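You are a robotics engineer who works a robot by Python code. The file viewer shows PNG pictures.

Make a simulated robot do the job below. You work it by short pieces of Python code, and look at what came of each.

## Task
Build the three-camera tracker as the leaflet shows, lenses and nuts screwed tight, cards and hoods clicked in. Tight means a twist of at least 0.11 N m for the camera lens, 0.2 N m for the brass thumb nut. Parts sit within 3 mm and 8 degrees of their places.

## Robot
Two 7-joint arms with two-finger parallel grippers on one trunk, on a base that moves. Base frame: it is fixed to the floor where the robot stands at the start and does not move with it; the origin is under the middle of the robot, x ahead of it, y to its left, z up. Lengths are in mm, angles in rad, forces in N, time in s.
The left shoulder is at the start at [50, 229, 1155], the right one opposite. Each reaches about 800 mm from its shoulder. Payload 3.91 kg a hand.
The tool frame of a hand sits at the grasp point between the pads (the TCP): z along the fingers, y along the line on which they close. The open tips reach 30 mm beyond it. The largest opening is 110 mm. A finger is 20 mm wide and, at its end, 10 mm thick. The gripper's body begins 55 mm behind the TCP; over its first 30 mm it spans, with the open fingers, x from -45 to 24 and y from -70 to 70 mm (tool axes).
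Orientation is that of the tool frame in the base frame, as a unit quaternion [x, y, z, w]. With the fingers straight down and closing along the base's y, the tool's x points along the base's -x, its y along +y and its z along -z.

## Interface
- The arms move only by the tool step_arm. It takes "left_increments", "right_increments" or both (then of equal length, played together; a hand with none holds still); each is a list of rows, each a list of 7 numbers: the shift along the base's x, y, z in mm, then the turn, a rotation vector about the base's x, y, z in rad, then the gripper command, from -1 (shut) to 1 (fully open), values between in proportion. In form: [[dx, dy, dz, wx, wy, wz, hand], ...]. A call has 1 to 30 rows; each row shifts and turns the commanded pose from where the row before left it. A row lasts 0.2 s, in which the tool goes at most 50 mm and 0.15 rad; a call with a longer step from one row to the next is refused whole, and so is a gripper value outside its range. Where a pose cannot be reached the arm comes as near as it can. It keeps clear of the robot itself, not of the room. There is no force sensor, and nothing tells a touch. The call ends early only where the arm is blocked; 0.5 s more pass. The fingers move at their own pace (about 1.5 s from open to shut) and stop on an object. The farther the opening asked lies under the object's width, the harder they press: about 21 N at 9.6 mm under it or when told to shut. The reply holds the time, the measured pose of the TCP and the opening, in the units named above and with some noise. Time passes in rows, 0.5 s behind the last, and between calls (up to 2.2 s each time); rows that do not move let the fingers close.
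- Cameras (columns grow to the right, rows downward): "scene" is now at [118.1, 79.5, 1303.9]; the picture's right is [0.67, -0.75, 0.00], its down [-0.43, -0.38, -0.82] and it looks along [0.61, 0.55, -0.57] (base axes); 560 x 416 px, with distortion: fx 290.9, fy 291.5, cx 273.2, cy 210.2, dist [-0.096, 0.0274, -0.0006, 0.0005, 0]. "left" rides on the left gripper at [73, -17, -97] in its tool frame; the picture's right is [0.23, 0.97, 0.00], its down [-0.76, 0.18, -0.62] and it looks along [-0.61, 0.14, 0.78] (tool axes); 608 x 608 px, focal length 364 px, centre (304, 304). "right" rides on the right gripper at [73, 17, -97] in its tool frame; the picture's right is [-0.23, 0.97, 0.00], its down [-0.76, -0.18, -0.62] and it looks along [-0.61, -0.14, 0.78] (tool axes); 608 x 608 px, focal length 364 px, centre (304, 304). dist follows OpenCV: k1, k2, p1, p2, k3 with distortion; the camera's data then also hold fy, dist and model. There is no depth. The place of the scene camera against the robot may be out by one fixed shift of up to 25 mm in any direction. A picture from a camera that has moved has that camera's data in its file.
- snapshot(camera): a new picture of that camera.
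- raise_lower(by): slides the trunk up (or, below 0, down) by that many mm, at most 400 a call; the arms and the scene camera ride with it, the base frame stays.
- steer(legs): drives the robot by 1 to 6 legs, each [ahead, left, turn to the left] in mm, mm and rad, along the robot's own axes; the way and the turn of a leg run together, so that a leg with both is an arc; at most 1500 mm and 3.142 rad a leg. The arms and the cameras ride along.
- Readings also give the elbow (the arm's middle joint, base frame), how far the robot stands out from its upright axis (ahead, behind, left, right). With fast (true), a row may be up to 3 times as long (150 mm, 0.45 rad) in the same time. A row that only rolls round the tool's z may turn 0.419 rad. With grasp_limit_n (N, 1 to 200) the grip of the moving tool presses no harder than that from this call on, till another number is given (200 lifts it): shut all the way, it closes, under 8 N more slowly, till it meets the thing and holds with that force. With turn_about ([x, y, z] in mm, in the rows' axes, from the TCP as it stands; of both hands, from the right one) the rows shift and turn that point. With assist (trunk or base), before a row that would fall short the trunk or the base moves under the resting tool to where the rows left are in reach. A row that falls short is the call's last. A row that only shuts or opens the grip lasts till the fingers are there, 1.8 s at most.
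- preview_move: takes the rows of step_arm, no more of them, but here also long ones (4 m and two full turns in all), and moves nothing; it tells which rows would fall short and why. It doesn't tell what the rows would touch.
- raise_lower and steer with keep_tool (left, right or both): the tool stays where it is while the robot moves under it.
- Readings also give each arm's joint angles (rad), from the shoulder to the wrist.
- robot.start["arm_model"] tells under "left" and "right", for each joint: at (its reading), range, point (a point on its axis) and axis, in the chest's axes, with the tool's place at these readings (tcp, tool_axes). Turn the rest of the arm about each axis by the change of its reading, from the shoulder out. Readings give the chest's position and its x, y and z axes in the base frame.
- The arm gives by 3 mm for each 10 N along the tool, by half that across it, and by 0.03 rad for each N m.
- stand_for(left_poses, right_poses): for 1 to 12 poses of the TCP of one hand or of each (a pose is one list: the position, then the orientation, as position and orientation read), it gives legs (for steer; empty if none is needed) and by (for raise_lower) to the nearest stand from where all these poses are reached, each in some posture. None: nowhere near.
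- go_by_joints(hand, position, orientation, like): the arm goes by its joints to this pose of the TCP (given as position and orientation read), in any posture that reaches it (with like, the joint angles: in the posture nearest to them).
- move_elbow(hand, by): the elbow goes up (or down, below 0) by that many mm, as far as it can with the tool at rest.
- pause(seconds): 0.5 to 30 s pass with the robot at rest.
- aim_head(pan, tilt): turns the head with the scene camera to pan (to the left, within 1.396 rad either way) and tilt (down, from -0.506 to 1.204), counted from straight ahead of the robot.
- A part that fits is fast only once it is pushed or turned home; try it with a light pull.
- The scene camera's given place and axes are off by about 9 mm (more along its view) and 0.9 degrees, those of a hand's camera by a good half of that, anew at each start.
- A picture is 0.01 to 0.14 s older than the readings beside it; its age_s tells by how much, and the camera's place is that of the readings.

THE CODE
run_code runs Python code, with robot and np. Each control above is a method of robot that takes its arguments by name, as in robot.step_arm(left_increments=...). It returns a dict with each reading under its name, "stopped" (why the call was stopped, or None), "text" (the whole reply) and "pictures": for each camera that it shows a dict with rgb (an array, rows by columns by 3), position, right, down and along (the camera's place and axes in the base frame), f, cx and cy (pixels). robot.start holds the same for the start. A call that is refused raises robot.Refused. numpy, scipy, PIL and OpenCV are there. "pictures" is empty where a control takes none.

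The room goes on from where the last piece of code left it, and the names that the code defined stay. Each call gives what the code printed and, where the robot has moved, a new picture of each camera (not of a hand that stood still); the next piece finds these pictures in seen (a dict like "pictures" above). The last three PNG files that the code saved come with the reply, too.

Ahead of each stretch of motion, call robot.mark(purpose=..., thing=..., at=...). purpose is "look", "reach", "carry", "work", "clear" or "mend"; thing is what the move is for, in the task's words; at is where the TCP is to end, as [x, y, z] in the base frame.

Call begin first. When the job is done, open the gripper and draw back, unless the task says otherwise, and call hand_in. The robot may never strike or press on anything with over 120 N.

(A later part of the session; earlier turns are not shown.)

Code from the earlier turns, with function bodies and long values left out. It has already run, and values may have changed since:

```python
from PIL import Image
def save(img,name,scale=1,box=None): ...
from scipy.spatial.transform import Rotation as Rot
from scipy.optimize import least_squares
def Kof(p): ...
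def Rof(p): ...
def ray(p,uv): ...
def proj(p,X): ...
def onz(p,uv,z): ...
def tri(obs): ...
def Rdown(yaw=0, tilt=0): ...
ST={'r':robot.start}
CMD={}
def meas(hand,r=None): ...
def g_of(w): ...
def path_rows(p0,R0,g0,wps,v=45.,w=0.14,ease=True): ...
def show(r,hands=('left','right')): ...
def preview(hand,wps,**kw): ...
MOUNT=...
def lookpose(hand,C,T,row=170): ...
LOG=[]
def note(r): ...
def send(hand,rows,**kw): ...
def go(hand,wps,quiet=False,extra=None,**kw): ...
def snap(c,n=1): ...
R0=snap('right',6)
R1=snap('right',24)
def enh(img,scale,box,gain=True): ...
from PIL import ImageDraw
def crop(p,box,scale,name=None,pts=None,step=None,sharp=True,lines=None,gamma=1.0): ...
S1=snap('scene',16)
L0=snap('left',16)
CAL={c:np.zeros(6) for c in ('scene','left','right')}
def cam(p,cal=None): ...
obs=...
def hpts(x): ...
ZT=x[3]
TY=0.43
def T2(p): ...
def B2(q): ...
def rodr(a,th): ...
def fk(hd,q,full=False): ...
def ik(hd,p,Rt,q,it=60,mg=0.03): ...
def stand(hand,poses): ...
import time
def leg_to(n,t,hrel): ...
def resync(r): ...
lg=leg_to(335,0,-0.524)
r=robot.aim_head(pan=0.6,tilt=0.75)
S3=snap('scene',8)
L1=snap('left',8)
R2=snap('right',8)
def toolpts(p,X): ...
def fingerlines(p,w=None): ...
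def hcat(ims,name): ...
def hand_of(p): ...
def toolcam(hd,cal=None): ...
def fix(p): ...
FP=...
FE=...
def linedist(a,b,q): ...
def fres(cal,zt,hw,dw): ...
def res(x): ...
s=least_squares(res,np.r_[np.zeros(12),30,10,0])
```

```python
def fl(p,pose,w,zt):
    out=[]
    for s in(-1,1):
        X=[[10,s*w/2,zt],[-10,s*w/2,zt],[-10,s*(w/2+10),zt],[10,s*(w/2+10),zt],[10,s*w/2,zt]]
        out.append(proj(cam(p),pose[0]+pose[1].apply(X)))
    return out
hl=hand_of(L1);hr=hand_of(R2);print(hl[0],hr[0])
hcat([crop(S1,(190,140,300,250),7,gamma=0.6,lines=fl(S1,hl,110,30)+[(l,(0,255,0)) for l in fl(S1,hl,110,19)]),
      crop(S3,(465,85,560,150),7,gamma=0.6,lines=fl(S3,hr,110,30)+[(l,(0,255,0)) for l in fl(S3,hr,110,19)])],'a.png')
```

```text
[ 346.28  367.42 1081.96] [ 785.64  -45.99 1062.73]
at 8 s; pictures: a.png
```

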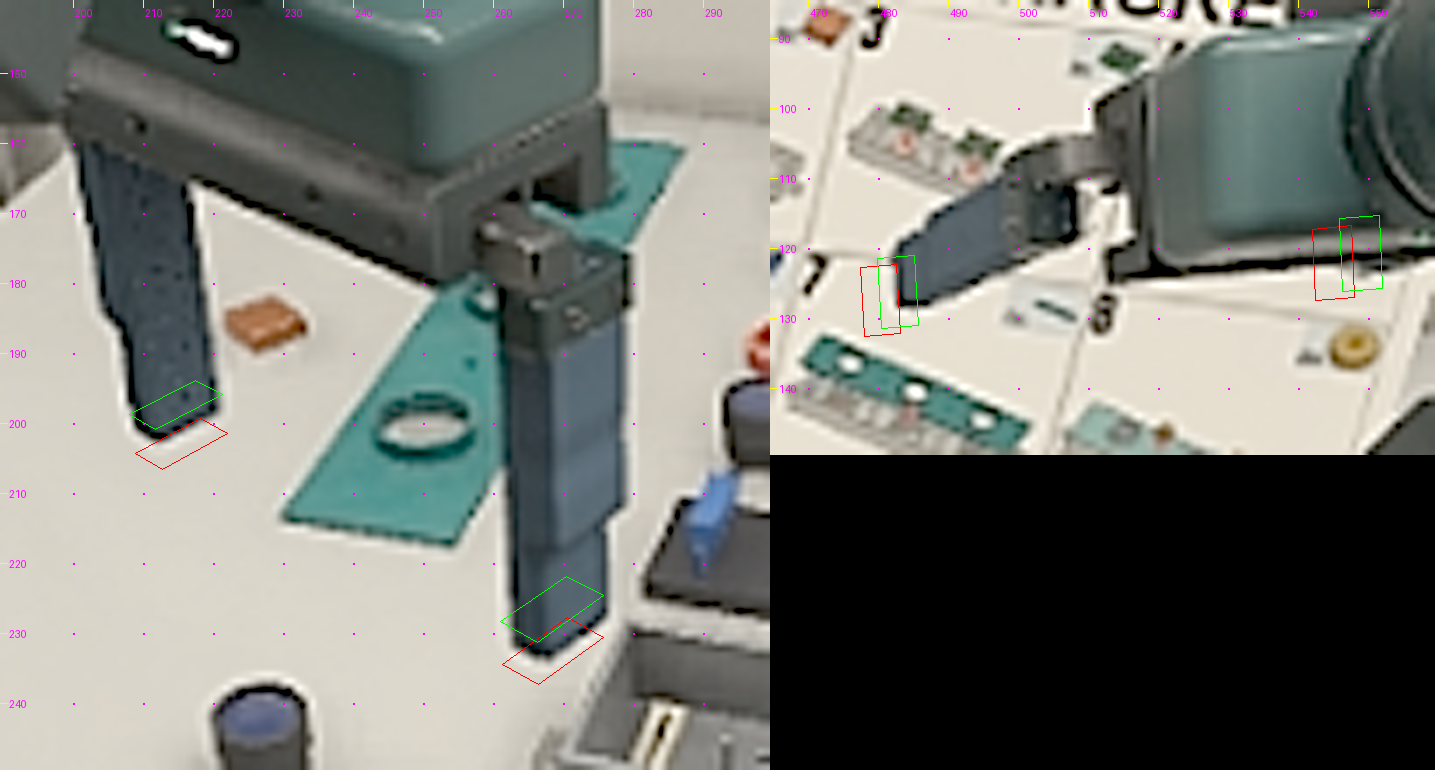

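```python
CAL['left']=s.x[:6].copy();CAL['right']=s.x[6:12].copy()
c=np.array([onz(cam(R0),uv,ZT+8) for uv in [(193.5,389.5),(207,382),(218.5,390),(205,398.5)]]);print(c,[np.round(T2(q),1) for q in c])
for i in range(4): d=T2(c[(i+1)%4]-c[i]);print(np.linalg.norm(d),np.degrees(np.arctan2(d[1],d[0])))
c=np.array([onz(cam(R0),uv,ZT+2) for uv in [(230,365.3),(258,348.5),(279.3,365.3),(251.5,381.5)]]);print([np.round(T2(q),1) for q in c])
for i in range(4): d=T2(c[(i+1)%4]-c[i]);print(np.linalg.norm(d),np.degrees(np.arctan2(d[1],d[0])))
print([T2(onz(cam(R0),uv,ZT+2)) for uv in [(243.5,372),(266,359)]])
crop(R0,(185,335,290,405),12,'a.png')
```

```text
[[ 791.87 -226.91  813.24]
 [ 778.25 -196.56  813.24]
 [ 802.44 -185.32  813.24]
 [ 819.53 -217.19  813.24]] [array([ 625.2, -536.4,  813.2]), array([ 625.5, -503.1,  813.2]), array([ 652.1, -503. ,  813.2]), array([ 654.4, -539.1,  813.2])]
33.27368431292755 89.53861189788121
26.676669103802308 0.27352840313159177
36.162677199373896 -86.44747516778556
29.30907745244811 174.72761843108333
[array([ 623.3, -448.2,  807.2]), array([ 622. , -385.5,  807.2]), array([ 672.1, -383.8,  807.2]), array([ 674.8, -447.8,  807.2])]
62.72046981225421 91.20092959896083
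50.13294859540668 1.9554376382963865
64.07935486105406 -87.61965693666308
51.452121581044075 -179.5620533818071
[array([ 648.73, -441.93,  807.24]), array([ 647.67, -391.28,  807.24])]
at 8 s; pictures: a.png
```

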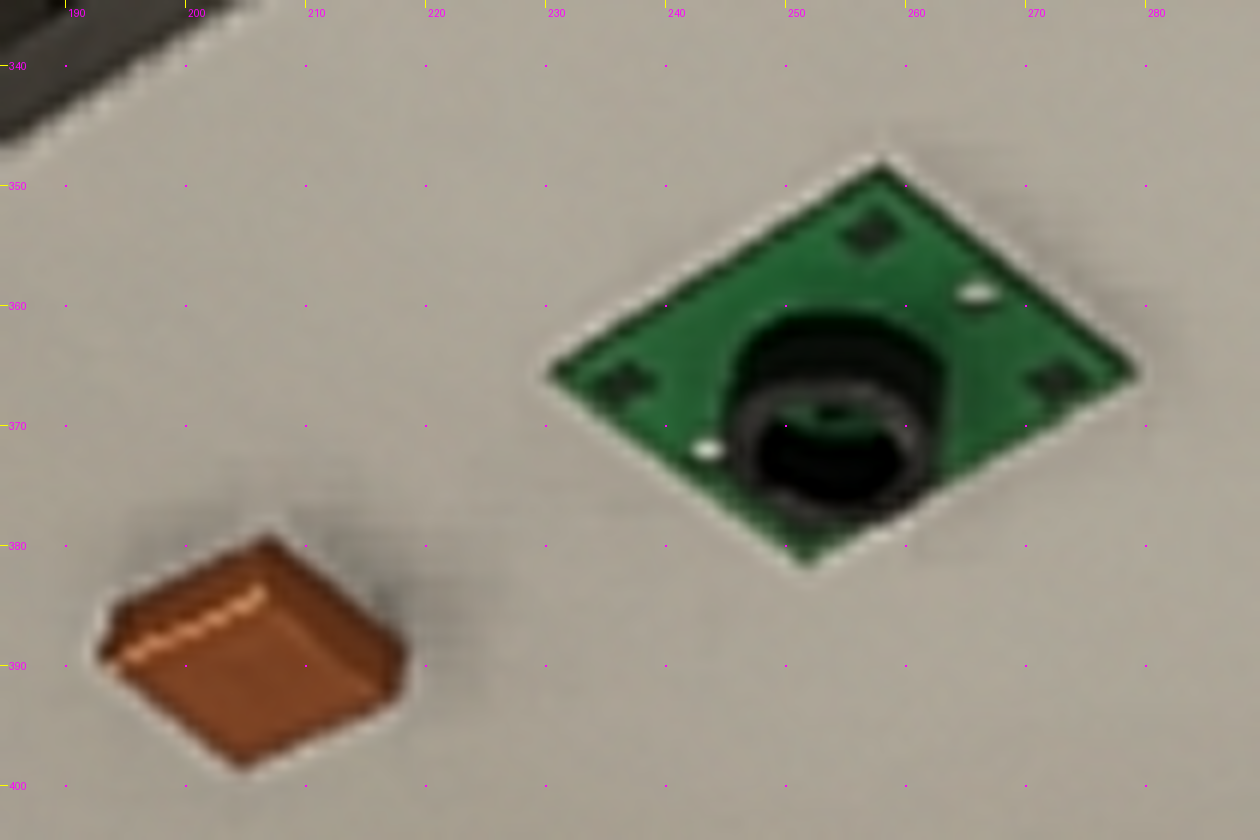

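```python
def in_stand(pT,yawT,stand_):
    """pose given in table axes -> where the hand must be now so that it gets there by riding to the stand"""
    n,t,hr=stand_;A=np.array(ST['r']['chest axes']);h0=np.arctan2(A[0][1],A[0][0]);c=np.array(ST['r']['chest position'])
    rel=Rot.from_euler('z',-hr).apply([pT[0]-n,pT[1]-t,0])
    p=Rot.from_euler('z',h0).apply(rel)+[c[0],c[1],pT[2]]
    return p,Rdown(yawT-hr+h0)
S1st=(335,0,-0.524)
p,Rm=in_stand((640,-520,990),np.pi/2,S1st);print(p,Rm.as_quat())
r=preview('right',[(p,Rm,g_of(56))])
if 'every row' in r['text']:
    robot.mark(purpose='reach',thing='orange pad (right)',at=B2([640,-520,990]).tolist())
    r=go('right',[(p,Rm,g_of(56))])
    R3=snap('right',6);fix(R3)
    print(r['right_elbow'],r['stands out'])
```

```text
[ 524.56 -297.62  990.  ] [-0.87  0.5   0.    0.  ]
15 rows: every row is in reach
t=11.1 stop=None
 right p=[ 524.4 -296.7  989.4] err=[-0.16  0.92 -0.6 ] rot_err=[-0.003, -0.001, -0.005] w=56.1 q=[1.99, 0.78, -2.14, 1.47, 1.89, -1.35, -1.53] chest [0.2, 0.7, 1155.4] base [2.1, -0.8, -0.0]
[264.5, -437.3, 1240.2] [585.0, 295.0, 591.0, 509.0]
at 11 s; pictures: scene, right
```

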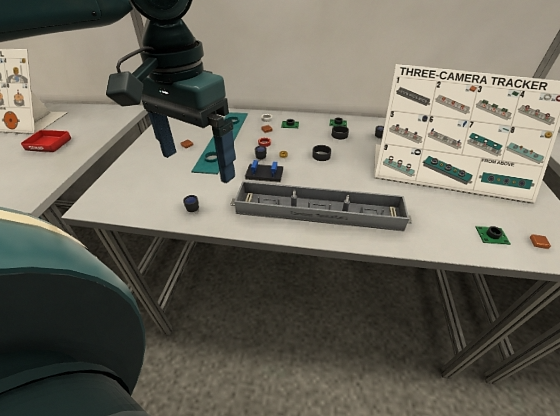

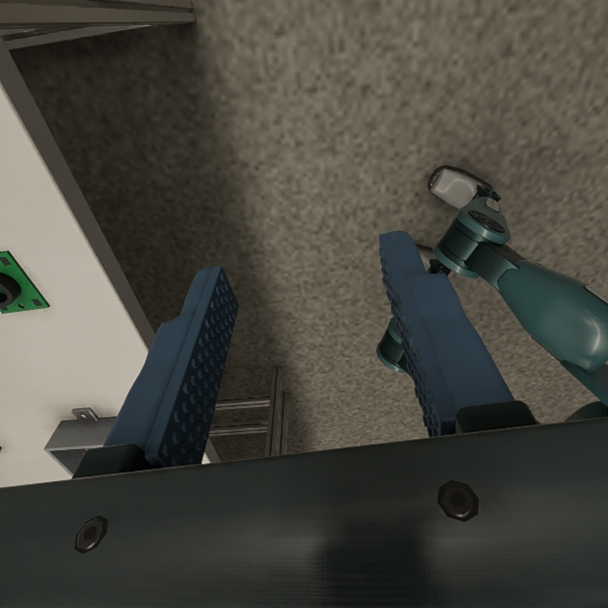

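```python
def drive(st,**kw):
    lg=leg_to(*st);r=robot.steer(legs=[lg],**kw);resync(r)
    A=np.array(r['chest axes']);print('leg',np.round(lg,3),'stop',r['stopped'],'cut' if 'cut short' in r['text'] else '','chest T',T2(r['chest position']),'hrel',round(np.arctan2(A[0][1],A[0][0])-TY,4),r['robot x, y, heading'],A[2])
    return r
_snap=snap
def snap(c,n=4): return fix(_snap(c,n))
r=drive(S1st);print(r['text'])
S4=snap('scene',8);L2=snap('left',8);R4=snap('right',8)
save(L2['rgb'],'a.png',1.5)
```

```text
leg [297.55 153.15  -0.09] stop None  chest T [ 337.3    -0.01 1156.  ] hrel -0.5247 [307.8, 139.3, -0.094] [0. 0. 1.]
clock: 13.6
left_position: [685.8, 471.9, 1080.9]
left_orientation: [0.047, 0.999, 0.0, 0.0]
left_gripper_width: 110.1
left_joint angles: [-0.18, 1.899, 0.398, 2.07, 1.951, -1.59, 0.599]
left_elbow: [443.2, 646.9, 1261.1]
right_position: [802.1, -205.6, 989.6]
right_orientation: [0.84, -0.543, 0.001, 0.001]
right_gripper_width: 56.1
right_joint angles: [1.988, 0.785, -2.14, 1.464, 1.894, -1.351, -1.531]
right_elbow: [528.7, -319.6, 1239.0]
trunk travel left (down, up): [-376.0, 127.0]
robot x, y, heading: [307.8, 139.3, -0.094]
stands out: [586.0, 295.0, 591.0, 508.0]
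chest position: [306.6, 140.6, 1156.0]
chest axes: [[0.9955, -0.0946, -0.0003], [0.0946, 0.9955, -0.0002], [0.0003, 0.0001, 1.0]]
head pan, tilt: [0.599, 0.752]
at 14 s; pictures: scene, right, left, a.png
```

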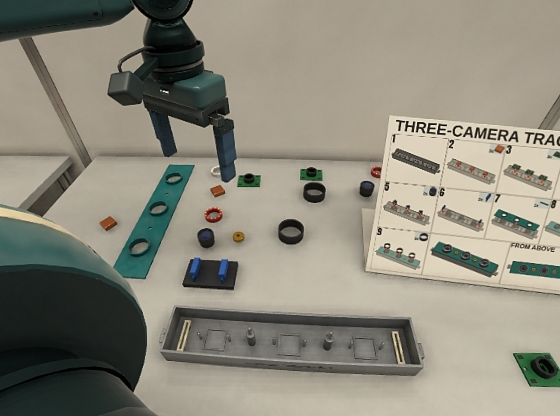

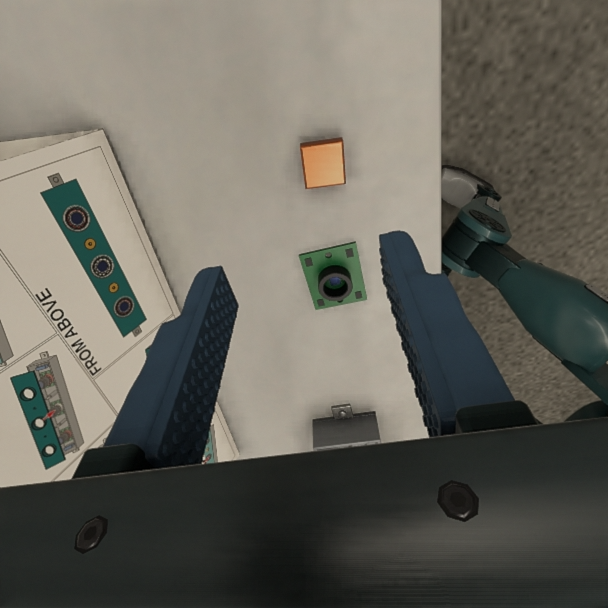

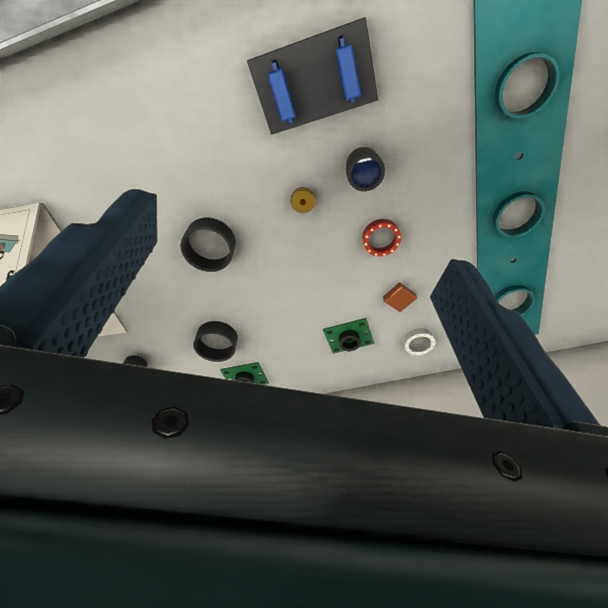

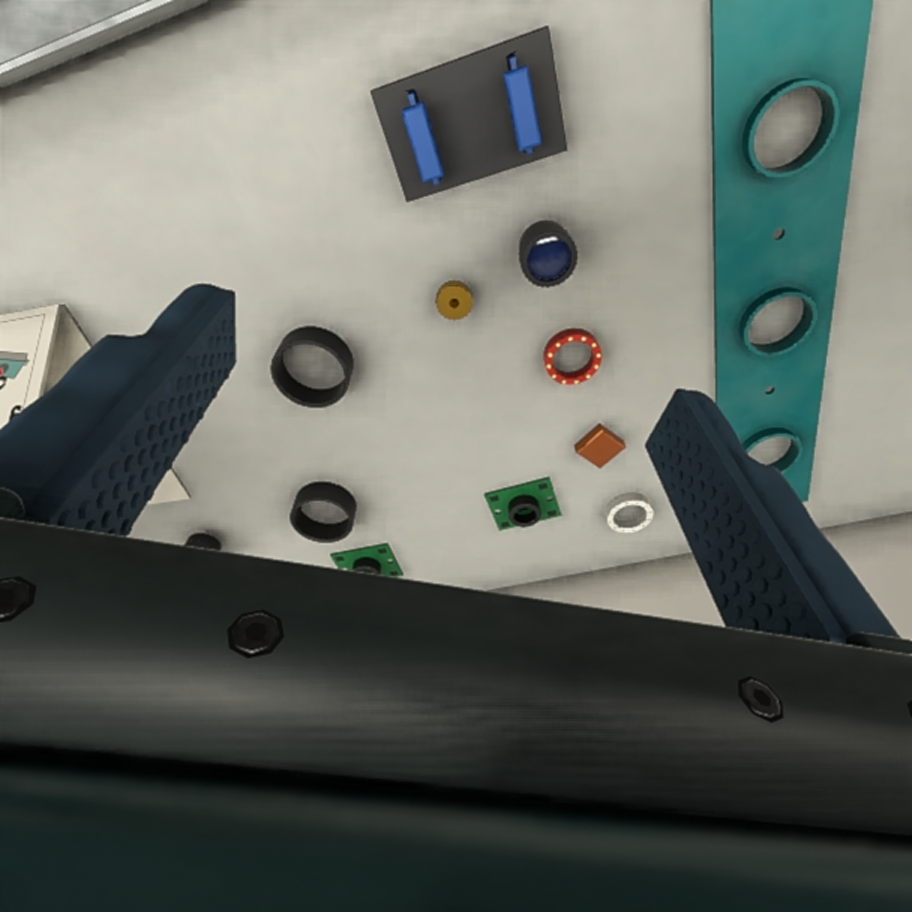

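```python
lib=r'''
import numpy as np, cv2
from scipy.ndimage import map_coordinates
RZT=Rot.from_euler('z',-TY).as_matrix()
PAR={};SIG={};PRI={};ENT={};EOBS={};POBS=[];VIEWS={}
def setp(k,v,sig=None):
    PAR[k]=float(v)
    if sig is not None: SIG[k]=sig;PRI[k]=float(v)
def view(name,p,stand):
    p=fix(p);p['stand']=stand;p['Rt']=RZT@Rof(p);p['Pt']=RZT@np.array(p['position']);p['name']=name
    for a,s in zip(('x','y','z','rx','ry','rz'),(2,2,.7,.0007,.0007,.003)):
        if 'st%d.'%stand+a not in PAR: setp('st%d.'%stand+a,0,s)
    for a,s in zip(('x','y','z','rx','ry','rz'),(.25,.25,.25,.0005,.0005,.0005)): setp(name+'.'+a,0,s*(3 if p['cam']=='scene' else 1))
    p['piv']=RZT@np.array(p['chest']);VIEWS[name]=p;return p
def six(k,P): return np.array([P[k+'.'+a] for a in('x','y','z','rx','ry','rz')])
def rv(w):
    th=np.linalg.norm(w)
    return np.eye(3) if th<1e-12 else rodr(w/th,th)
def campose(p,P=PAR,held=False):
    c=six(p['cam'],P)
    if held: t,M=MOUNT[p['cam']];return t+M@c[:3],M@rv(c[3:])
    j=six(p['name'],P);s=six('st%d'%p['stand'],P);Rs=rv(s[3:])
    pos=p['Pt']+p['Rt']@c[:3]+j[:3];Rm=rv(j[3:])@p['Rt']@rv(c[3:])
    return p['piv']+Rs@(pos-p['piv'])+s[:3],Rs@Rm
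def pj(p,pos,Rm,X):
    c=(X-pos)@Rm;x=c[:,0]/c[:,2];y=c[:,1]/c[:,2]
    if 'dist' in p:
        k1,k2,p1,p2,k3=p['dist'];r2=x*x+y*y;d=1+k1*r2+k2*r2*r2
        x,y=x*d+2*p1*x*y+p2*(r2+2*x*x),y*d+p1*(r2+2*y*y)+2*p2*x*y
    return np.c_[p['f']*x+p['cx'],p.get('fy',p['f'])*y+p['cy']]
def vcam(p):
    pos,Rm=campose(p);q=dict(p);q['position']=pos;q['right'],q['down'],q['along']=Rm.T;return q
def ent(name,kind,x,y,yaw=0,z=0,held=None):
    ENT[name]=dict(kind=kind,held=held)
    for a,v in zip(('x','y','z','rx','ry','rz'),(x,y,z,0,0,yaw)): setp(name+'.'+a,v)
FLIP=np.diag([-1.,1,-1])
def entpose(name,P=PAR):
    s=six(name,P);Rm=rv(np.array([s[3],s[4],0]))@rv(np.array([0,0,s[5]]))
    if ENT[name]['held']: return FLIP@s[:3],FLIP@Rm      # held: axes of the hand with x ahead (away from the camera), z up
    return s[:3]+[0,0,P['zt']],Rm
def B(cx,cy,z0,z1,a,b,e='all'): return ('box',np.array([cx,cy,(z0+z1)/2]),np.array([a/2,b/2,(z1-z0)/2]),e)
def C(cx,cy,z0,z1,ro,ri=0,e='tbsiu'): return ('tube',cx,cy,z0,z1,ro,ri,e)
def HOLE(cx,cy,z0,z1,r,e='iu'): return ('hole',cx,cy,z0,z1,0,r,e)
KINDS={}
def inside(sol,X,eps=0.08):
    m=np.zeros(X.shape[:-1],bool)
    for s in sol:
        if s[0]=='box': m|=(np.abs(X-s[1])<s[2]-eps).all(-1)
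        else:
            r=np.hypot(X[...,0]-s[1],X[...,1]-s[2])
            if s[0]=='hole': m&=~((r<s[6]+eps)&(X[...,2]>s[3]-1)&(X[...,2]<s[4]+1))
            else: m|=(r<s[5]-eps)&((r>s[6]+eps)|(s[6]==0))&(X[...,2]>s[3]+eps)&(X[...,2]<s[4]-eps)
    return m
def edges(sol,cl,ns=None):
    Xs=[];Ts=[];used=[];k=[0]
    def cnt(L):
        n=ns[k[0]] if ns is not None else int(np.clip(L/1.5,3,70));k[0]+=1;used.append(n);return n
    def seg(a,b):
        n=cnt(np.linalg.norm(b-a));s=(np.arange(n)+1)/(n+1);Xs.append(a+s[:,None]*(b-a));Ts.append(np.tile(b-a,(n,1)))
    def circ(cx,cy,z,r):
        n=cnt(max(6.28*r,24));a=np.arange(n)*2*np.pi/n;Xs.append(np.c_[cx+r*np.cos(a),cy+r*np.sin(a),np.full(n,z)]);Ts.append(np.c_[-np.sin(a),np.cos(a),0*a])
    for s in sol:
        if s[0]=='box':
            c,h,e=s[1:]
            for ax in range(3):
                o=[i for i in range(3) if i!=ax]
                for s1 in(-1,1):
                    for s2 in(-1,1):
                        if e=='none' or (e!='all' and not((ax<2 and s2==1 and 't' in e and (('x' if ax==0 else 'y') in e or not('x' in e or 'y' in e))) or (ax<2 and s2==-1 and 'b' in e and (('x' if ax==0 else 'y') in e or not('x' in e or 'y' in e))) or (ax==2 and 'v' in e))): continue
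                        a=c.copy();a[o[0]]+=s1*h[o[0]];a[o[1]]+=s2*h[o[1]];b=a.copy();a[ax]-=h[ax];b[ax]+=h[ax];seg(a,b)
        else:
            _,cx,cy,z0,z1,ro,ri,e=s
            if 't' in e and ro: circ(cx,cy,z1,ro)
            if 'b' in e and ro: circ(cx,cy,z0,ro)
            if 'i' in e and ri: circ(cx,cy,z1,ri)
            if 'u' in e and ri: circ(cx,cy,z0,ri)
            if 's' in e and ro:
                d=np.array([cl[0]-cx,cl[1]-cy]);D=np.linalg.norm(d);a0=np.arctan2(d[1],d[0]);da=np.arccos(min(ro/D,1))
                for sg in(-1,1):
                    x,y=cx+ro*np.cos(a0+sg*da),cy+ro*np.sin(a0+sg*da);seg(np.array([x,y,z0]),np.array([x,y,z1]))
    Tn=np.vstack(Ts);return np.vstack(Xs),Tn/np.linalg.norm(Tn,axis=1)[:,None],used
def handmask(p):
    m=np.zeros(p['rgb'].shape[:2],np.uint8)
    if p['cam']=='scene': return m>0
    pos,Rm=campose(p,held=True);w=p['w']/2+(1 if p['w']<100 else 0);zt=PAR['ztip']
    bx=[]
    for s in(-1,1): bx+=[([-10,10],[s*w,s*(w+10)],[-55,zt]),([-10.5,10.5],[s*w,s*(w+17)],[-55,zt-19]),([-12,12],[s*w,s*(w+20)],[-55,-42])]
    bx.append(([-45,22],[-70,70],[-75,-54]))
    for b in bx:
        X=np.array([[x,y,z] for x in b[0] for y in b[1] for z in b[2]],float);uv=pj(p,pos,Rm,X)
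        cv2.fillConvexPoly(m,cv2.convexHull(np.clip(uv,-4000,4000).astype(np.int32)),1)
    a,b=((0,488),(608,416)) if p['cam']=='right' else ((0,346),(608,430))
    cv2.fillConvexPoly(m,np.array([a,b,(608,608),(0,608)],np.int32),1)
    return cv2.dilate(m,np.ones((5,5),np.uint8))>0
def worldpose(name,p):
    o,Rm=entpose(name)
    if not ENT[name]['held']: return o,Rm
    pw,Rw=campose(p);pt,Rt=campose(p,held=True);A=Rw@Rt.T
    return pw+A@(o-pt),A@Rm
def visible(name,p,others=(),sel=None):
    held=bool(ENT[name]['held']);pos,Rm=campose(p,held=held);o,Re=entpose(name);cl=(pos-o)@Re
    sol=KINDS[ENT[name]['kind']](PAR);X,Tn,ns=edges(sol,cl)
    Xw=X@Re.T+o;uv=pj(p,pos,Rm,Xw);t=pj(p,pos,Rm,Xw+0.3*Tn@Re.T)-uv;tl=np.linalg.norm(t,axis=1);t/=np.maximum(tl,1e-9)[:,None]
    H,W=p['rgb'].shape[:2];c=(Xw-pos)@Rm
    ok=(uv[:,0]>4)&(uv[:,0]<W-5)&(uv[:,1]>4)&(uv[:,1]<H-5)&(c[:,2]>20)&(np.hypot(c[:,0],c[:,1])<1.4*c[:,2])
    if sel is not None: ok&=sel(X)
    ok[ok]&=~handmask(p)[uv[ok,1].astype(int),uv[ok,0].astype(int)]
    i=np.where(ok)[0];d=cl-X[i];d/=np.linalg.norm(d,axis=1)[:,None]
    st=np.r_[np.arange(0.2,6,0.3),np.arange(6,110,0.8)];Y=X[i,None]+d[:,None]*st[None,:,None]
    ok[i]&=~inside(sol,Y).any(1)
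    if len(others):
        ow,Rw=worldpose(name,p);Yw=Y@Rw.T+ow
        for nm in others:
            o2,R2=worldpose(nm,p);ok[i]&=~inside(KINDS[ENT[nm]['kind']](PAR),(Yw-o2)@R2,-0.8)[:,8:].any(1)
    return uv,np.c_[-t[:,1],t[:,0]],ok,ns
def measure(name,vn,rng=3,thr=3.,others=(),sel=None,sep=2.0):
    p=VIEWS[vn];uv,nr,ok,ns=visible(name,p,others,sel)
    if 'g' not in p: p['g']=cv2.GaussianBlur(p['rgb'].astype(np.float32),(0,0),0.6)
    i=np.where(ok)[0]
    if len(i)==0: EOBS.pop((name,vn),None);return 0
    dd=uv[i,None]-uv[None,i];dn=np.abs((dd*nr[i,None]).sum(-1));dt=np.abs(dd[...,0]*nr[i,None,1]-dd[...,1]*nr[i,None,0])
    near=np.where((dt<2.5)&(dn>0.6),dn,99).min(1)
    s=np.arange(-rng-1,rng+1.01,0.25);tg=np.c_[nr[i,1],-nr[i,0]];prof=0
    for k in(-1,0,1):
        Q=uv[i,None]+nr[i,None]*s[None,:,None]+k*tg[:,None]
        prof=prof+np.stack([map_coordinates(p['g'][...,c],[Q[...,1],Q[...,0]],order=3,mode='nearest',prefilter=False) for c in range(3)],-1)/3
    g=np.linalg.norm(prof[:,4:]-prof[:,:-4],axis=-1)/1.732;sc=s[2:-2]
    pk=(g[:,1:-1]>=g[:,:-2])&(g[:,1:-1]>g[:,2:]);lim=np.minimum(rng,np.maximum(near/2,1.0)) if rng<=3 else np.full(len(i),rng)
    sco=np.where(pk&(np.abs(sc[None,1:-1])<=lim[:,None]),g[:,1:-1]*np.exp(-0.5*(sc[None,1:-1]/rng)**2),0);j=sco.argmax(1)+1;a=np.arange(len(i))
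    g0,g1,g2=g[a,j-1],g[a,j],g[a,j+1];off=sc[j]+0.25*0.5*(g0-g2)/np.minimum(g0-2*g1+g2,-1e-6)
    good=(sco.max(1)>0)&(g1>thr)&(near>sep);i=i[good]
    EOBS[(name,vn)]=dict(i=i,m=uv[i]+nr[i]*off[good,None],n=nr[i],ns=ns,w=np.clip(g1[good]/12,0.3,1))
    return len(i)
def eres(key,P):
    name,vn=key;ob=EOBS[key];p=VIEWS[vn];pos,Rm=campose(p,P,bool(ENT[name]['held']));o,Re=entpose(name,P)
    X,_,_=edges(KINDS[ENT[name]['kind']](P),(pos-o)@Re,ob['ns'])
    return ((pj(p,pos,Rm,X[ob['i']]@Re.T+o)-ob['m'])*ob['n']).sum(1)
class Track(dict):
    def __init__(s,d): super().__init__(d);s.used=set()
    def __getitem__(s,k): s.used.add(k);return dict.__getitem__(s,k)
def solve(free,keys,extra=(),it=6,verbose=False):
    free=list(dict.fromkeys(free));blocks=[]
    for k in keys:
        if k in EOBS and len(EOBS[k]['i']):
            w=EOBS[k]['w']/(0.35*np.sqrt(max(1,len(EOBS[k]['i'])/40)))
            blocks.append((lambda P,k=k:eres(k,P),w,0.5))
    for f in extra: blocks.append((f,1.,3.))
    deps=[]
    for f,w,c in blocks: Tk=Track(PAR);f(Tk);deps.append([j for j,k in enumerate(free) if k in Tk.used])
    n=len(free)
    for _ in range(it):
        Hm=np.zeros((n,n));gv=np.zeros(n)
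        for (f,w,c),dep in zip(blocks,deps):
            if not dep: continue
            r0=np.array(f(PAR));J=np.zeros((len(r0),len(dep)))
            for a,j in enumerate(dep):
                k=free[j];h=1e-5 if k.split('.')[-1] in('rx','ry','rz') else 1e-3;v=PAR[k];PAR[k]=v+h;J[:,a]=(np.array(f(PAR))-r0)/h;PAR[k]=v
            cc=max(c,1.5*np.median(np.abs(r0)));ww=w**2/(1+(r0/cc)**2)
            Hm[np.ix_(dep,dep)]+=J.T@(J*ww[:,None]);gv[dep]+=J.T@(ww*r0)
        for j,k in enumerate(free):
            if k in SIG: Hm[j,j]+=1/SIG[k]**2;gv[j]+=(PAR[k]-PRI[k])/SIG[k]**2
            else: Hm[j,j]+=1/(0.2 if k.split('.')[-1] in('rx','ry','rz') else 30)**2
        dx=-np.linalg.solve(Hm,gv)
        for j,k in enumerate(free): PAR[k]+=dx[j]
    sd=np.sqrt(np.diag(np.linalg.inv(Hm)));return dict(zip(free,sd))
def K(pre,a='x y rz'): return [pre+'.'+k for k in a.split()]
ALL6='x y z rx ry rz'
def report(sd,keys=(),skip=()):
    out=[]
    for k,s in sd.items():
        if k.split('.')[0] in VIEWS or k.split('.')[0] in skip: continue
        out.append(('%s=%.4f(%.4f)' if k.split('.')[-1] in('rx','ry','rz') else '%s=%.2f(%.2f)')%(k,PAR[k],s))
    print(' '.join(out))
    if len(keys): print(' '.join('%s/%s:%d,%.2f'%(*k,len(EOBS[k]['i']),np.median(np.abs(eres(k,PAR)))) for k in keys if k in EOBS and len(EOBS[k]['i'])))
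def fit(keys,free,rngs=(6,3,2,1.5),extra=(),others=(),sel=None,thr=3.,quiet=False,old=()):
    for rg in rngs:
        for nm,vn in keys: measure(nm,vn,rg,thr,[o for o in others if o!=nm],sel)
        sd=solve(free,list(keys)+list(old),extra,it=3)
    if not quiet: report(sd,keys)
    return sd
def overlay(vn,names,box=None,size=700,gamma=0.7,pad=12,others=(),sel=None,dots=True):
    p=VIEWS[vn];U=[]
    for nm in names: uv,_,ok,_=visible(nm,p,[o for o in others if o!=nm],sel);U.append(uv[ok])
    A=np.vstack(U)
    if box is None: box=(*(A.min(0)-pad),*(A.max(0)+pad)) if len(A) else (0,0,608,608)
    H,W=p['rgb'].shape[:2];box=[int(round(b)) for b in box];box=[max(box[0],0),max(box[1],0),min(box[2],W),min(box[3],H)]
    sc=min(size/max(box[2]-box[0],box[3]-box[1]),12);I=crop(p,box,sc,gamma=gamma,step=10 if sc>5 else 20 if sc>2.5 else 50);d=ImageDraw.Draw(I)
    if dots:
        for uv,col in zip(U,[(255,0,0),(0,255,255),(255,255,0),(0,255,0)]*5):
            for u,v in uv:
                x,y=(u-box[0]+.5)*sc-.5,(v-box[1]+.5)*sc-.5;d.rectangle([x-.5,y-.5,x+1,y+1],fill=col)
    return I
'''
open('lib.py','w').write(lib);exec(lib)
for c in('scene','left','right'):
    for a,v,sg in zip(ALL6.split(),CAL[c],[12]*3+[.01]*3 if c=='scene' else [3]*3+[.005]*3): setp(c+'.'+a,0,sg);PAR[c+'.'+a]=v
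setp('zt',805,10);setp('ztip',22,5)
for k,v in dict(a=26,b=32,h=8).items(): setp('pad.'+k,v,3)
KINDS['pad']=lambda P:[B(0,0,0,P['pad.h'],P['pad.a'],P['pad.b'])]
for k,v in dict(a=50,b=63,h=2,ro=13.5,ri=10.5,H=16,hp=25.3,hr=2.5).items(): setp('pcb.'+k,v,3)
KINDS['pcb']=lambda P:[B(0,0,0,P['pcb.h'],P['pcb.a'],P['pcb.b']),HOLE(0,P['pcb.hp'],0,P['pcb.h'],P['pcb.hr']),HOLE(0,-P['pcb.hp'],0,P['pcb.h'],P['pcb.hr']),C(0,0,P['pcb.h'],P['pcb.H'],P['pcb.ro'],P['pcb.ri'],'tbsi')]
view('S1',S1,0);view('L0',L0,0);view('R0',R0,0);view('R3',R3,0);view('S3',S3,0);view('S4',S4,1);view('L2',L2,1);view('R4',R4,1)
X=onz(vcam(R4),(323,164),813);ent('padC','pad',X[0],X[1]);print(X)
X=onz(vcam(R4),(333,274),807);ent('pcbC','pcb',X[0],X[1]);print(X)
fit([('padC','R4')],K('padC')+K('pad','a b'));fit([('pcbC','R4')],K('pcbC')+K('pcb','a b H ro ri'))
hcat([overlay('R4',['padC']),overlay('R4',['pcbC'])],'a.png')
crop(S4,(150,295,435,385),5.5,'b.png',gamma=0.8)
```

```text
[ 632.52 -508.51  813.  ]
[ 642.71 -408.8   807.  ]
padC.x=632.54(0.06) padC.y=-507.67(0.07) padC.rz=-0.0946(0.0062) pad.a=27.60(0.12) pad.b=29.04(0.13)
padC/R4:87,0.09
pcbC.x=642.64(0.07) pcbC.y=-403.60(0.30) pcbC.rz=0.0305(0.0045) pcb.a=50.94(0.16) pcb.b=62.70(0.71) pcb.H=15.37(0.46) pcb.ro=15.12(0.14) pcb.ri=10.85(0.15)
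pcbC/R4:274,0.06
at 14 s; pictures: a.png, b.png
```

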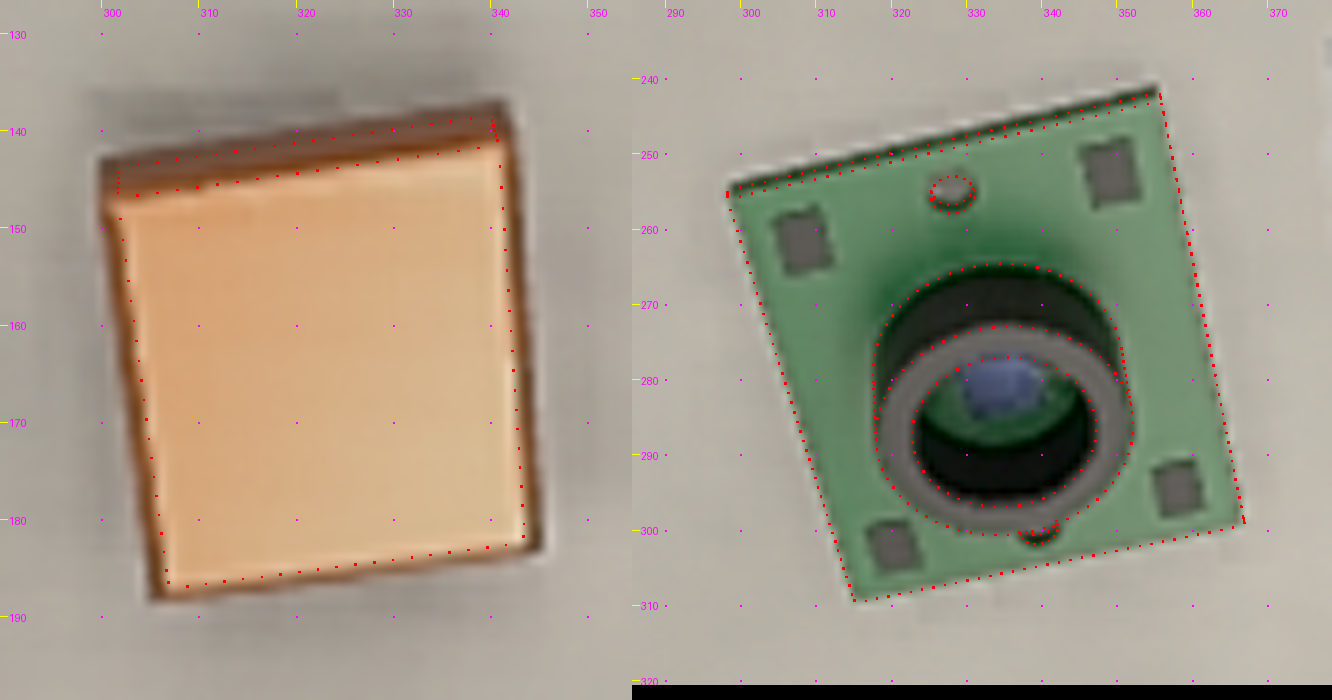

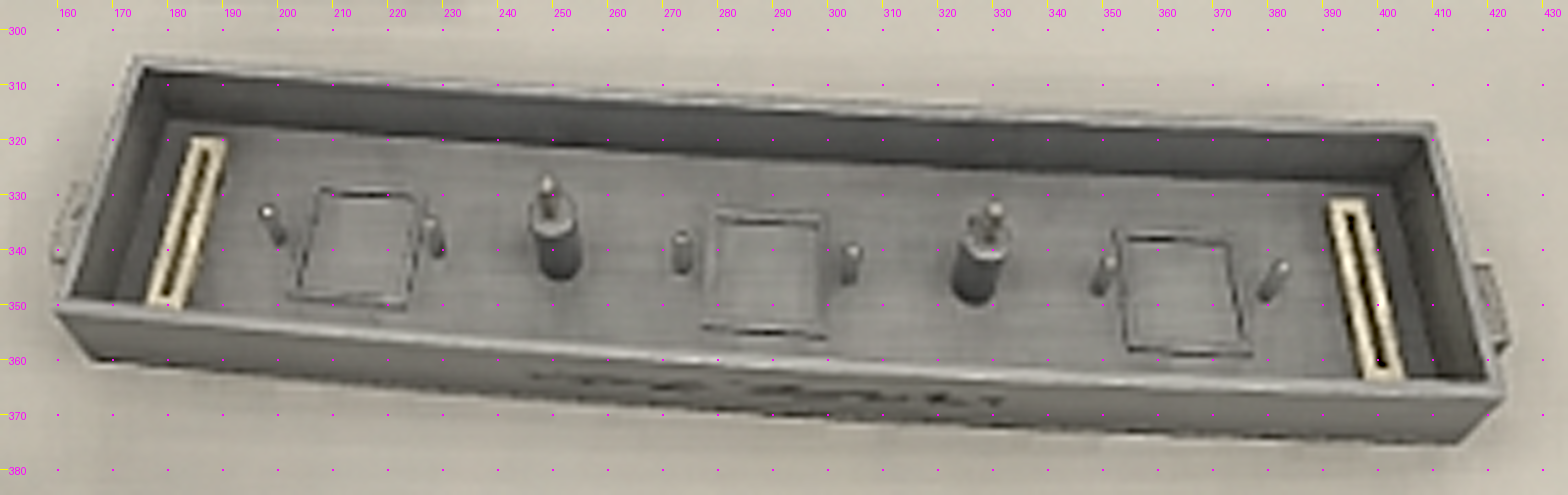

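```python
for k,v in dict(L=400,W=80,H=38,w=3,f=3,pit=125,pi=32,pw=2,ph=6,pr=2,pH=23,sr=7,sH=38,tr=3,tH=56,ky=176,ka=54,kb=12,kH=10,kc=44,kd=3).items(): setp('h.'+k,v,8 if v>50 else 3 if v>5 else 1)
def housing(P):
    g=lambda k:P['h.'+k];L,W,H,w,f=g('L'),g('W'),g('H'),g('w'),g('f');S=[]
    S+=[B(0,0,0,f,W-2*w,L-2*w,'t')]
    for s in(-1,1):
        S+=[B(s*(W-w)/2,0,0,H,w,L,'tby'),B(0,s*(L-w)/2,0,H,W,w,'tbx')]
        S+=[C(0,s*g('pit')/2,f,g('sH'),g('sr'),0,'tbs'),C(0,s*g('pit')/2,g('sH'),g('tH'),g('tr'),0,'ts')]
        S+=[B(s2*0,s*g('ky')+s2*(g('kb')+g('kd'))/4,f,g('kH'),g('ka'),(g('kb')-g('kd'))/2,'t') for s2 in(-1,1)]
    for c in(-1,0,1):
        y=c*g('pit');a=g('pi');pw=g('pw')
        for s in(-1,1):
            S+=[B(s*(a+pw)/2,y,f,g('ph'),pw,a+2*pw,'tby'),B(0,y+s*(a+pw)/2,f,g('ph'),a+2*pw,pw,'tbx'),C(0,y+s*P['pcb.hp'],f,g('pH'),g('pr'),0,'s')]
    return S
KINDS['house']=housing
ent('H','house',665,-4,-0.01)
def hp2(P):
    o,Rm=entpose('H',P);g=lambda k:P['h.'+k];L,W,H=g('L')/2,g('W')/2,g('H')
    D=dict(FLt=(-W,L,H),FLb=(-W,L,0),BLt=(W,L,H),BRt=(W,-L,H),FRt=(-W,-L,H),FRb=(-W,-L,0),sL=(0,g('pit')/2,g('tH')),sR=(0,-g('pit')/2,g('tH')))
    for i in range(6): D['p%d'%(i+1)]=(0,(1-i//2)*g('pit')+P['pcb.hp']*(1 if i%2==0 else -1),g('pH'))
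    return {k:o+Rm@np.array(v) for k,v in D.items()}
obs2=[o for o in obs if o[1] not in('cov','chole','lens','leaf')]+[(S4,'BLt',173.5,304.8),(S4,'BRt',410.3,317),(S4,'FLt',159,351),(S4,'FRt',423.3,366.7),(S4,'FRb',415,375.5),(S4,'FLb',166,360),(S4,'sL',249,327.7),(S4,'sR',330.3,332.3),(S4,'p1',198,333),(S4,'p2',227.7,335),(S4,'p3',273.3,337.7),(S4,'p4',304.7,340),(S4,'p5',351.3,342),(S4,'p6',382.7,343)]
def pres(P):
    D=hp2(P);r=[]
    for p,nm,u,v in obs2: r+=list((pj(p,*campose(p,P),D[nm][None])[0]-(u,v))/0.6)
    return r
FP+=[('right',56.1,-1,1,222.5,266.5),('right',56.1,-1,-1,238.5,306.5),('right',56.1,1,1,379,235)]
def fres2(P):
    r=[];cp={c:campose(dict(cam=c),P,True) for c in('left','right')};pp=dict(f=364.,cx=303.5,cy=303.5);hw=P['fhw']
    for hd,w,sy,sx,u,v in FP: r+=list((pj(pp,*cp[hd],np.array([[sx*hw,sy*w/2,P['ztip']]]))[0]-(u,v))/1.)
    for hd,w,sy,sx,u,v in FE:
        a,b=pj(pp,*cp[hd],np.array([[sx*hw,sy*w/2,20],[sx*hw,sy*w/2,-20]]));r.append(linedist(a,b,(u,v))/1.)
    return r
setp('fhw',9.6,0.5)
CAMS=K('scene',ALL6)+K('left',ALL6)+K('right',ALL6)
def jit(vs): return sum([K(v,ALL6) for v in vs],[])
fr=K('H')+K('h','L W H pit tH pH')+['pcb.hp','zt','ztip','fhw']+CAMS+K('st1',ALL6)
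report(solve(fr,[],[pres,fres2]))
for nm in('pcbC',):
    for vn in('R0','R3','R4'): pass
X=onz(vcam(R4),(333,274),PAR['zt']+2);ent('pcbC','pcb',X[0],X[1])
hcat([overlay('R0',['pcbC'],size=500),overlay('R3',['pcbC'],size=500),overlay('R4',['pcbC'],size=500)],'a.png')
hcat([overlay('L0',['H'],size=1500)],'b.png')
```

```text
H.x=672.07(1.82) H.y=-3.43(0.99) H.rz=-0.0023(0.0027) h.L=402.70(1.95) h.W=80.50(0.74) h.H=38.10(0.85) h.pit=126.12(0.62) h.tH=56.32(0.99) h.pH=24.29(0.85) pcb.hp=25.19(0.25) zt=807.21(2.88) ztip=19.70(1.92) fhw=9.45(0.11) scene.x=-7.95(3.02) scene.y=-11.22(3.44) scene.z=-6.30(2.33) scene.rx=-0.0001(0.0046) scene.ry=-0.0051(0.0040) scene.rz=0.0166(0.0027) left.x=-1.98(0.47) left.y=5.69(1.24) left.z=0.62(1.51) left.rx=-0.0044(0.0031) left.ry=0.0043(0.0031) left.rz=-0.0030(0.0020) right.x=0.24(0.45) right.y=-2.18(1.22) right.z=4.20(1.51) right.rx=0.0032(0.0031) right.ry=0.0012(0.0030) right.rz=-0.0080(0.0018) st1.x=0.78(1.57) st1.y=1.28(1.36) st1.z=0.20(0.67) st1.rx=0.0001(0.0007) st1.ry=-0.0001(0.0007) st1.rz=0.0000(0.0020)
at 14 s; pictures: a.png, b.png
```

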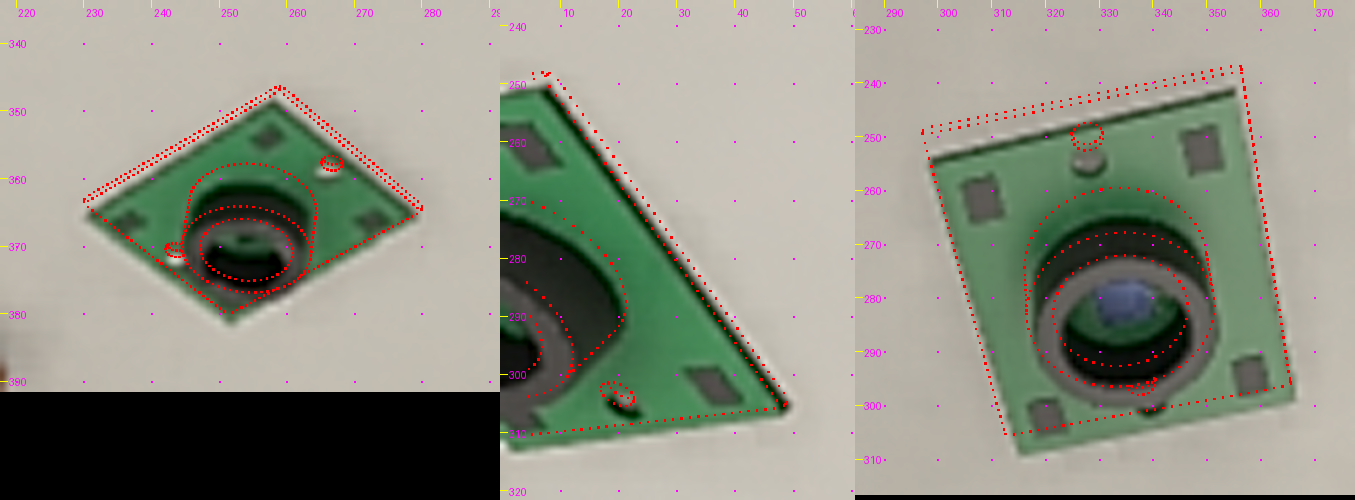

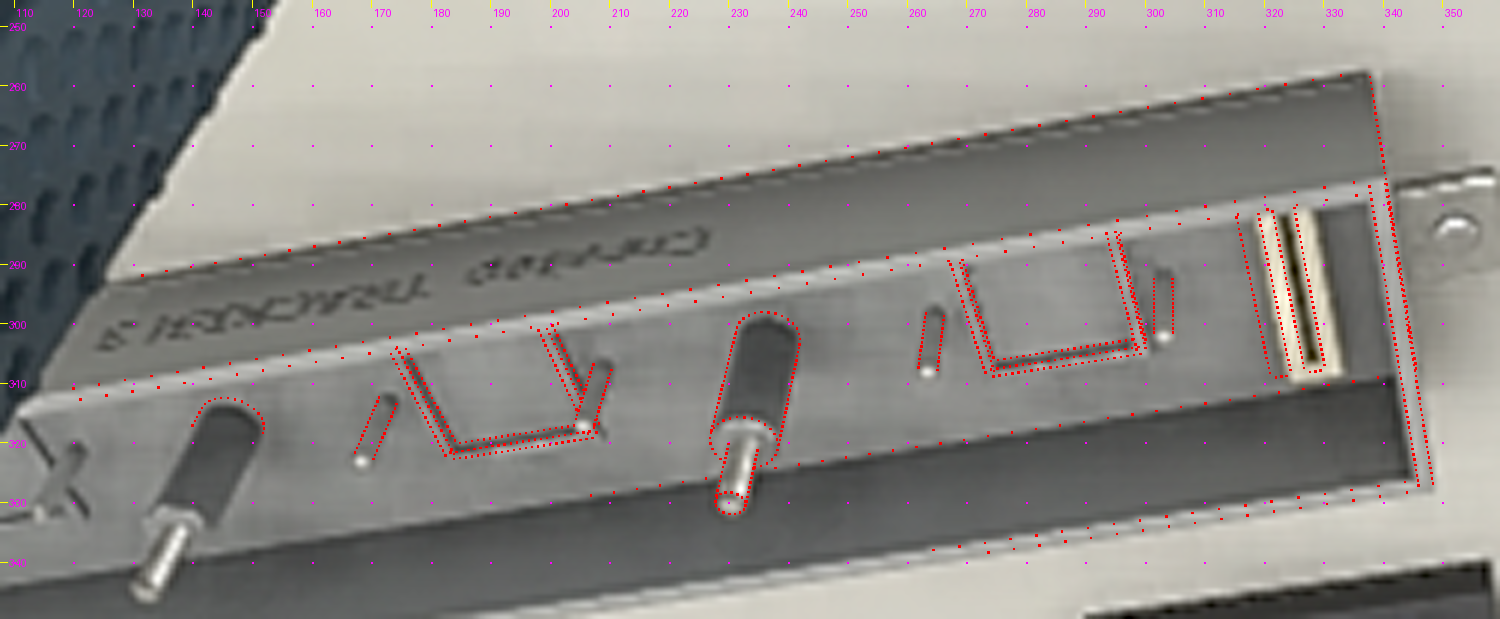

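```python
lib=lib.replace("    bx.append(([-45,22],[-70,70],[-75,-54]))\n","")
def relib():
    global PAR,SIG,PRI,ENT,EOBS,POBS,VIEWS,KINDS
    keep=(PAR,SIG,PRI,ENT,EOBS,POBS,VIEWS,KINDS)
    exec(lib.replace("PAR={};SIG={};PRI={};ENT={};EOBS={};POBS=[];VIEWS={}","").replace("KINDS={}",""),globals())
relib()
PAR['h.ky']=180;PRI['h.ky']=180;PAR['h.f']=4;PAR['h.ph']=7
for k,v in dict(a=30,b=30,h=8,c=1.2).items(): setp('pad.'+k,v,2)
KINDS['pad']=lambda P:[B(0,0,0,P['pad.h']-P['pad.c'],P['pad.a'],P['pad.b']),B(0,0,0,P['pad.h'],P['pad.a']-2*P['pad.c'],P['pad.b']-2*P['pad.c'],'t')]
fit([('pcbC','R4')],K('pcbC')+K('pcb','a b H ro ri'),quiet=True)
X=onz(vcam(R4),(323,164),PAR['zt']+8);ent('padC','pad',X[0],X[1],-0.09)
fit([('padC','R4')],K('padC'),rngs=(2,1.5),quiet=True)
KEYS=[('pcbC','R0'),('pcbC','R3'),('pcbC','R4'),('pcbC','S4'),('pcbC','S3'),('padC','R4'),('padC','R0')]+[('H',v) for v in('L0','R0','S4','R3','R4','L2')]
HD=K('h','L W H w f pit pi pw ph pr pH sr sH tr tH ky kb kH ka kd')
FR=K('H')+HD+K('pcbC')+K('padC')+K('pcb','a b h H ro ri hp hr')+K('pad','a b h c')+['zt','ztip','fhw']+CAMS+K('st1',ALL6)
t0=time.time();sd=fit(KEYS,FR+jit(['L0','R0','S4','R3','R4','L2','S3','S1']),rngs=(2.5,2,1.5),extra=[pres,fres2]);print(time.time()-t0)
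hcat([overlay('R0',['pcbC'],size=500),overlay('R3',['pcbC'],size=500),overlay('R4',['padC'],size=500)],'a.png')
```

```text
H.x=671.74(0.56) H.y=-3.51(0.43) H.rz=0.0001(0.0013) h.L=402.26(0.53) h.W=80.57(0.27) h.H=38.83(0.26) h.w=3.30(0.08) h.f=3.59(0.42) h.pit=125.91(0.21) h.pi=32.00(3.00) h.pw=2.00(1.00) h.ph=6.00(3.00) h.pr=2.43(0.19) h.pH=24.71(0.44) h.sr=6.55(0.14) h.sH=37.84(0.68) h.tr=2.59(0.37) h.tH=56.72(0.53) h.ky=179.45(0.27) h.kb=11.59(0.29) h.kH=11.41(0.74) h.ka=53.99(8.00) h.kd=3.35(0.33) pcbC.x=646.79(0.40) pcbC.y=-404.88(0.43) pcbC.rz=0.0314(0.0034) padC.x=636.19(0.48) padC.y=-509.23(1.14) padC.rz=-0.0892(0.0057) pcb.a=51.00(0.15) pcb.b=62.38(0.25) pcb.h=0.21(0.14) pcb.H=11.28(0.31) pcb.ro=14.88(0.12) pcb.ri=15.65(0.23) pcb.hp=25.21(0.16) pcb.hr=2.50(3.00) pad.a=29.28(0.17) pad.b=30.00(2.00) pad.h=5.74(0.87) pad.c=1.62(0.12) zt=806.46(1.97) ztip=20.09(1.89) fhw=9.46(0.11) scene.x=-7.98(1.47) scene.y=-7.65(2.51) scene.z=-8.57(1.71) scene.rx=0.0043(0.0034) scene.ry=-0.0067(0.0021) scene.rz=0.0147(0.0017) left.x=-1.78(0.26) left.y=5.98(1.20) left.z=0.74(1.48) left.rx=-0.0011(0.0017) left.ry=0.0028(0.0015) left.rz=-0.0042(0.0014) right.x=0.18(0.18) right.y=-2.57(1.18) right.z=4.64(1.48) right.rx=0.0024(0.0010) right.ry=0.0015(0.0008) right.rz=-0.0093(0.0012) st1.x=3.42(0.59) st1.y=-0.72(0.66) st1.z=0.26(0.51) st1.rx=-0.0001(0.0007) st1.ry=0.0000(0.0007) st1.rz=0.0015(0.0010)
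pcbC/R0:183,0.20 pcbC/R3:104,0.09 pcbC/R4:303,0.13 pcbC/S4:205,0.21 pcbC/S3:127,0.17 padC/R4:73,0.09 padC/R0:8,0.36 H/L0:717,0.14 H/R0:440,0.13 H/S4:813,0.13 H/R3:22,0.30 H/R4:58,0.61 H/L2:51,0.19
16.392372369766235
at 14 s; pictures: a.png
```

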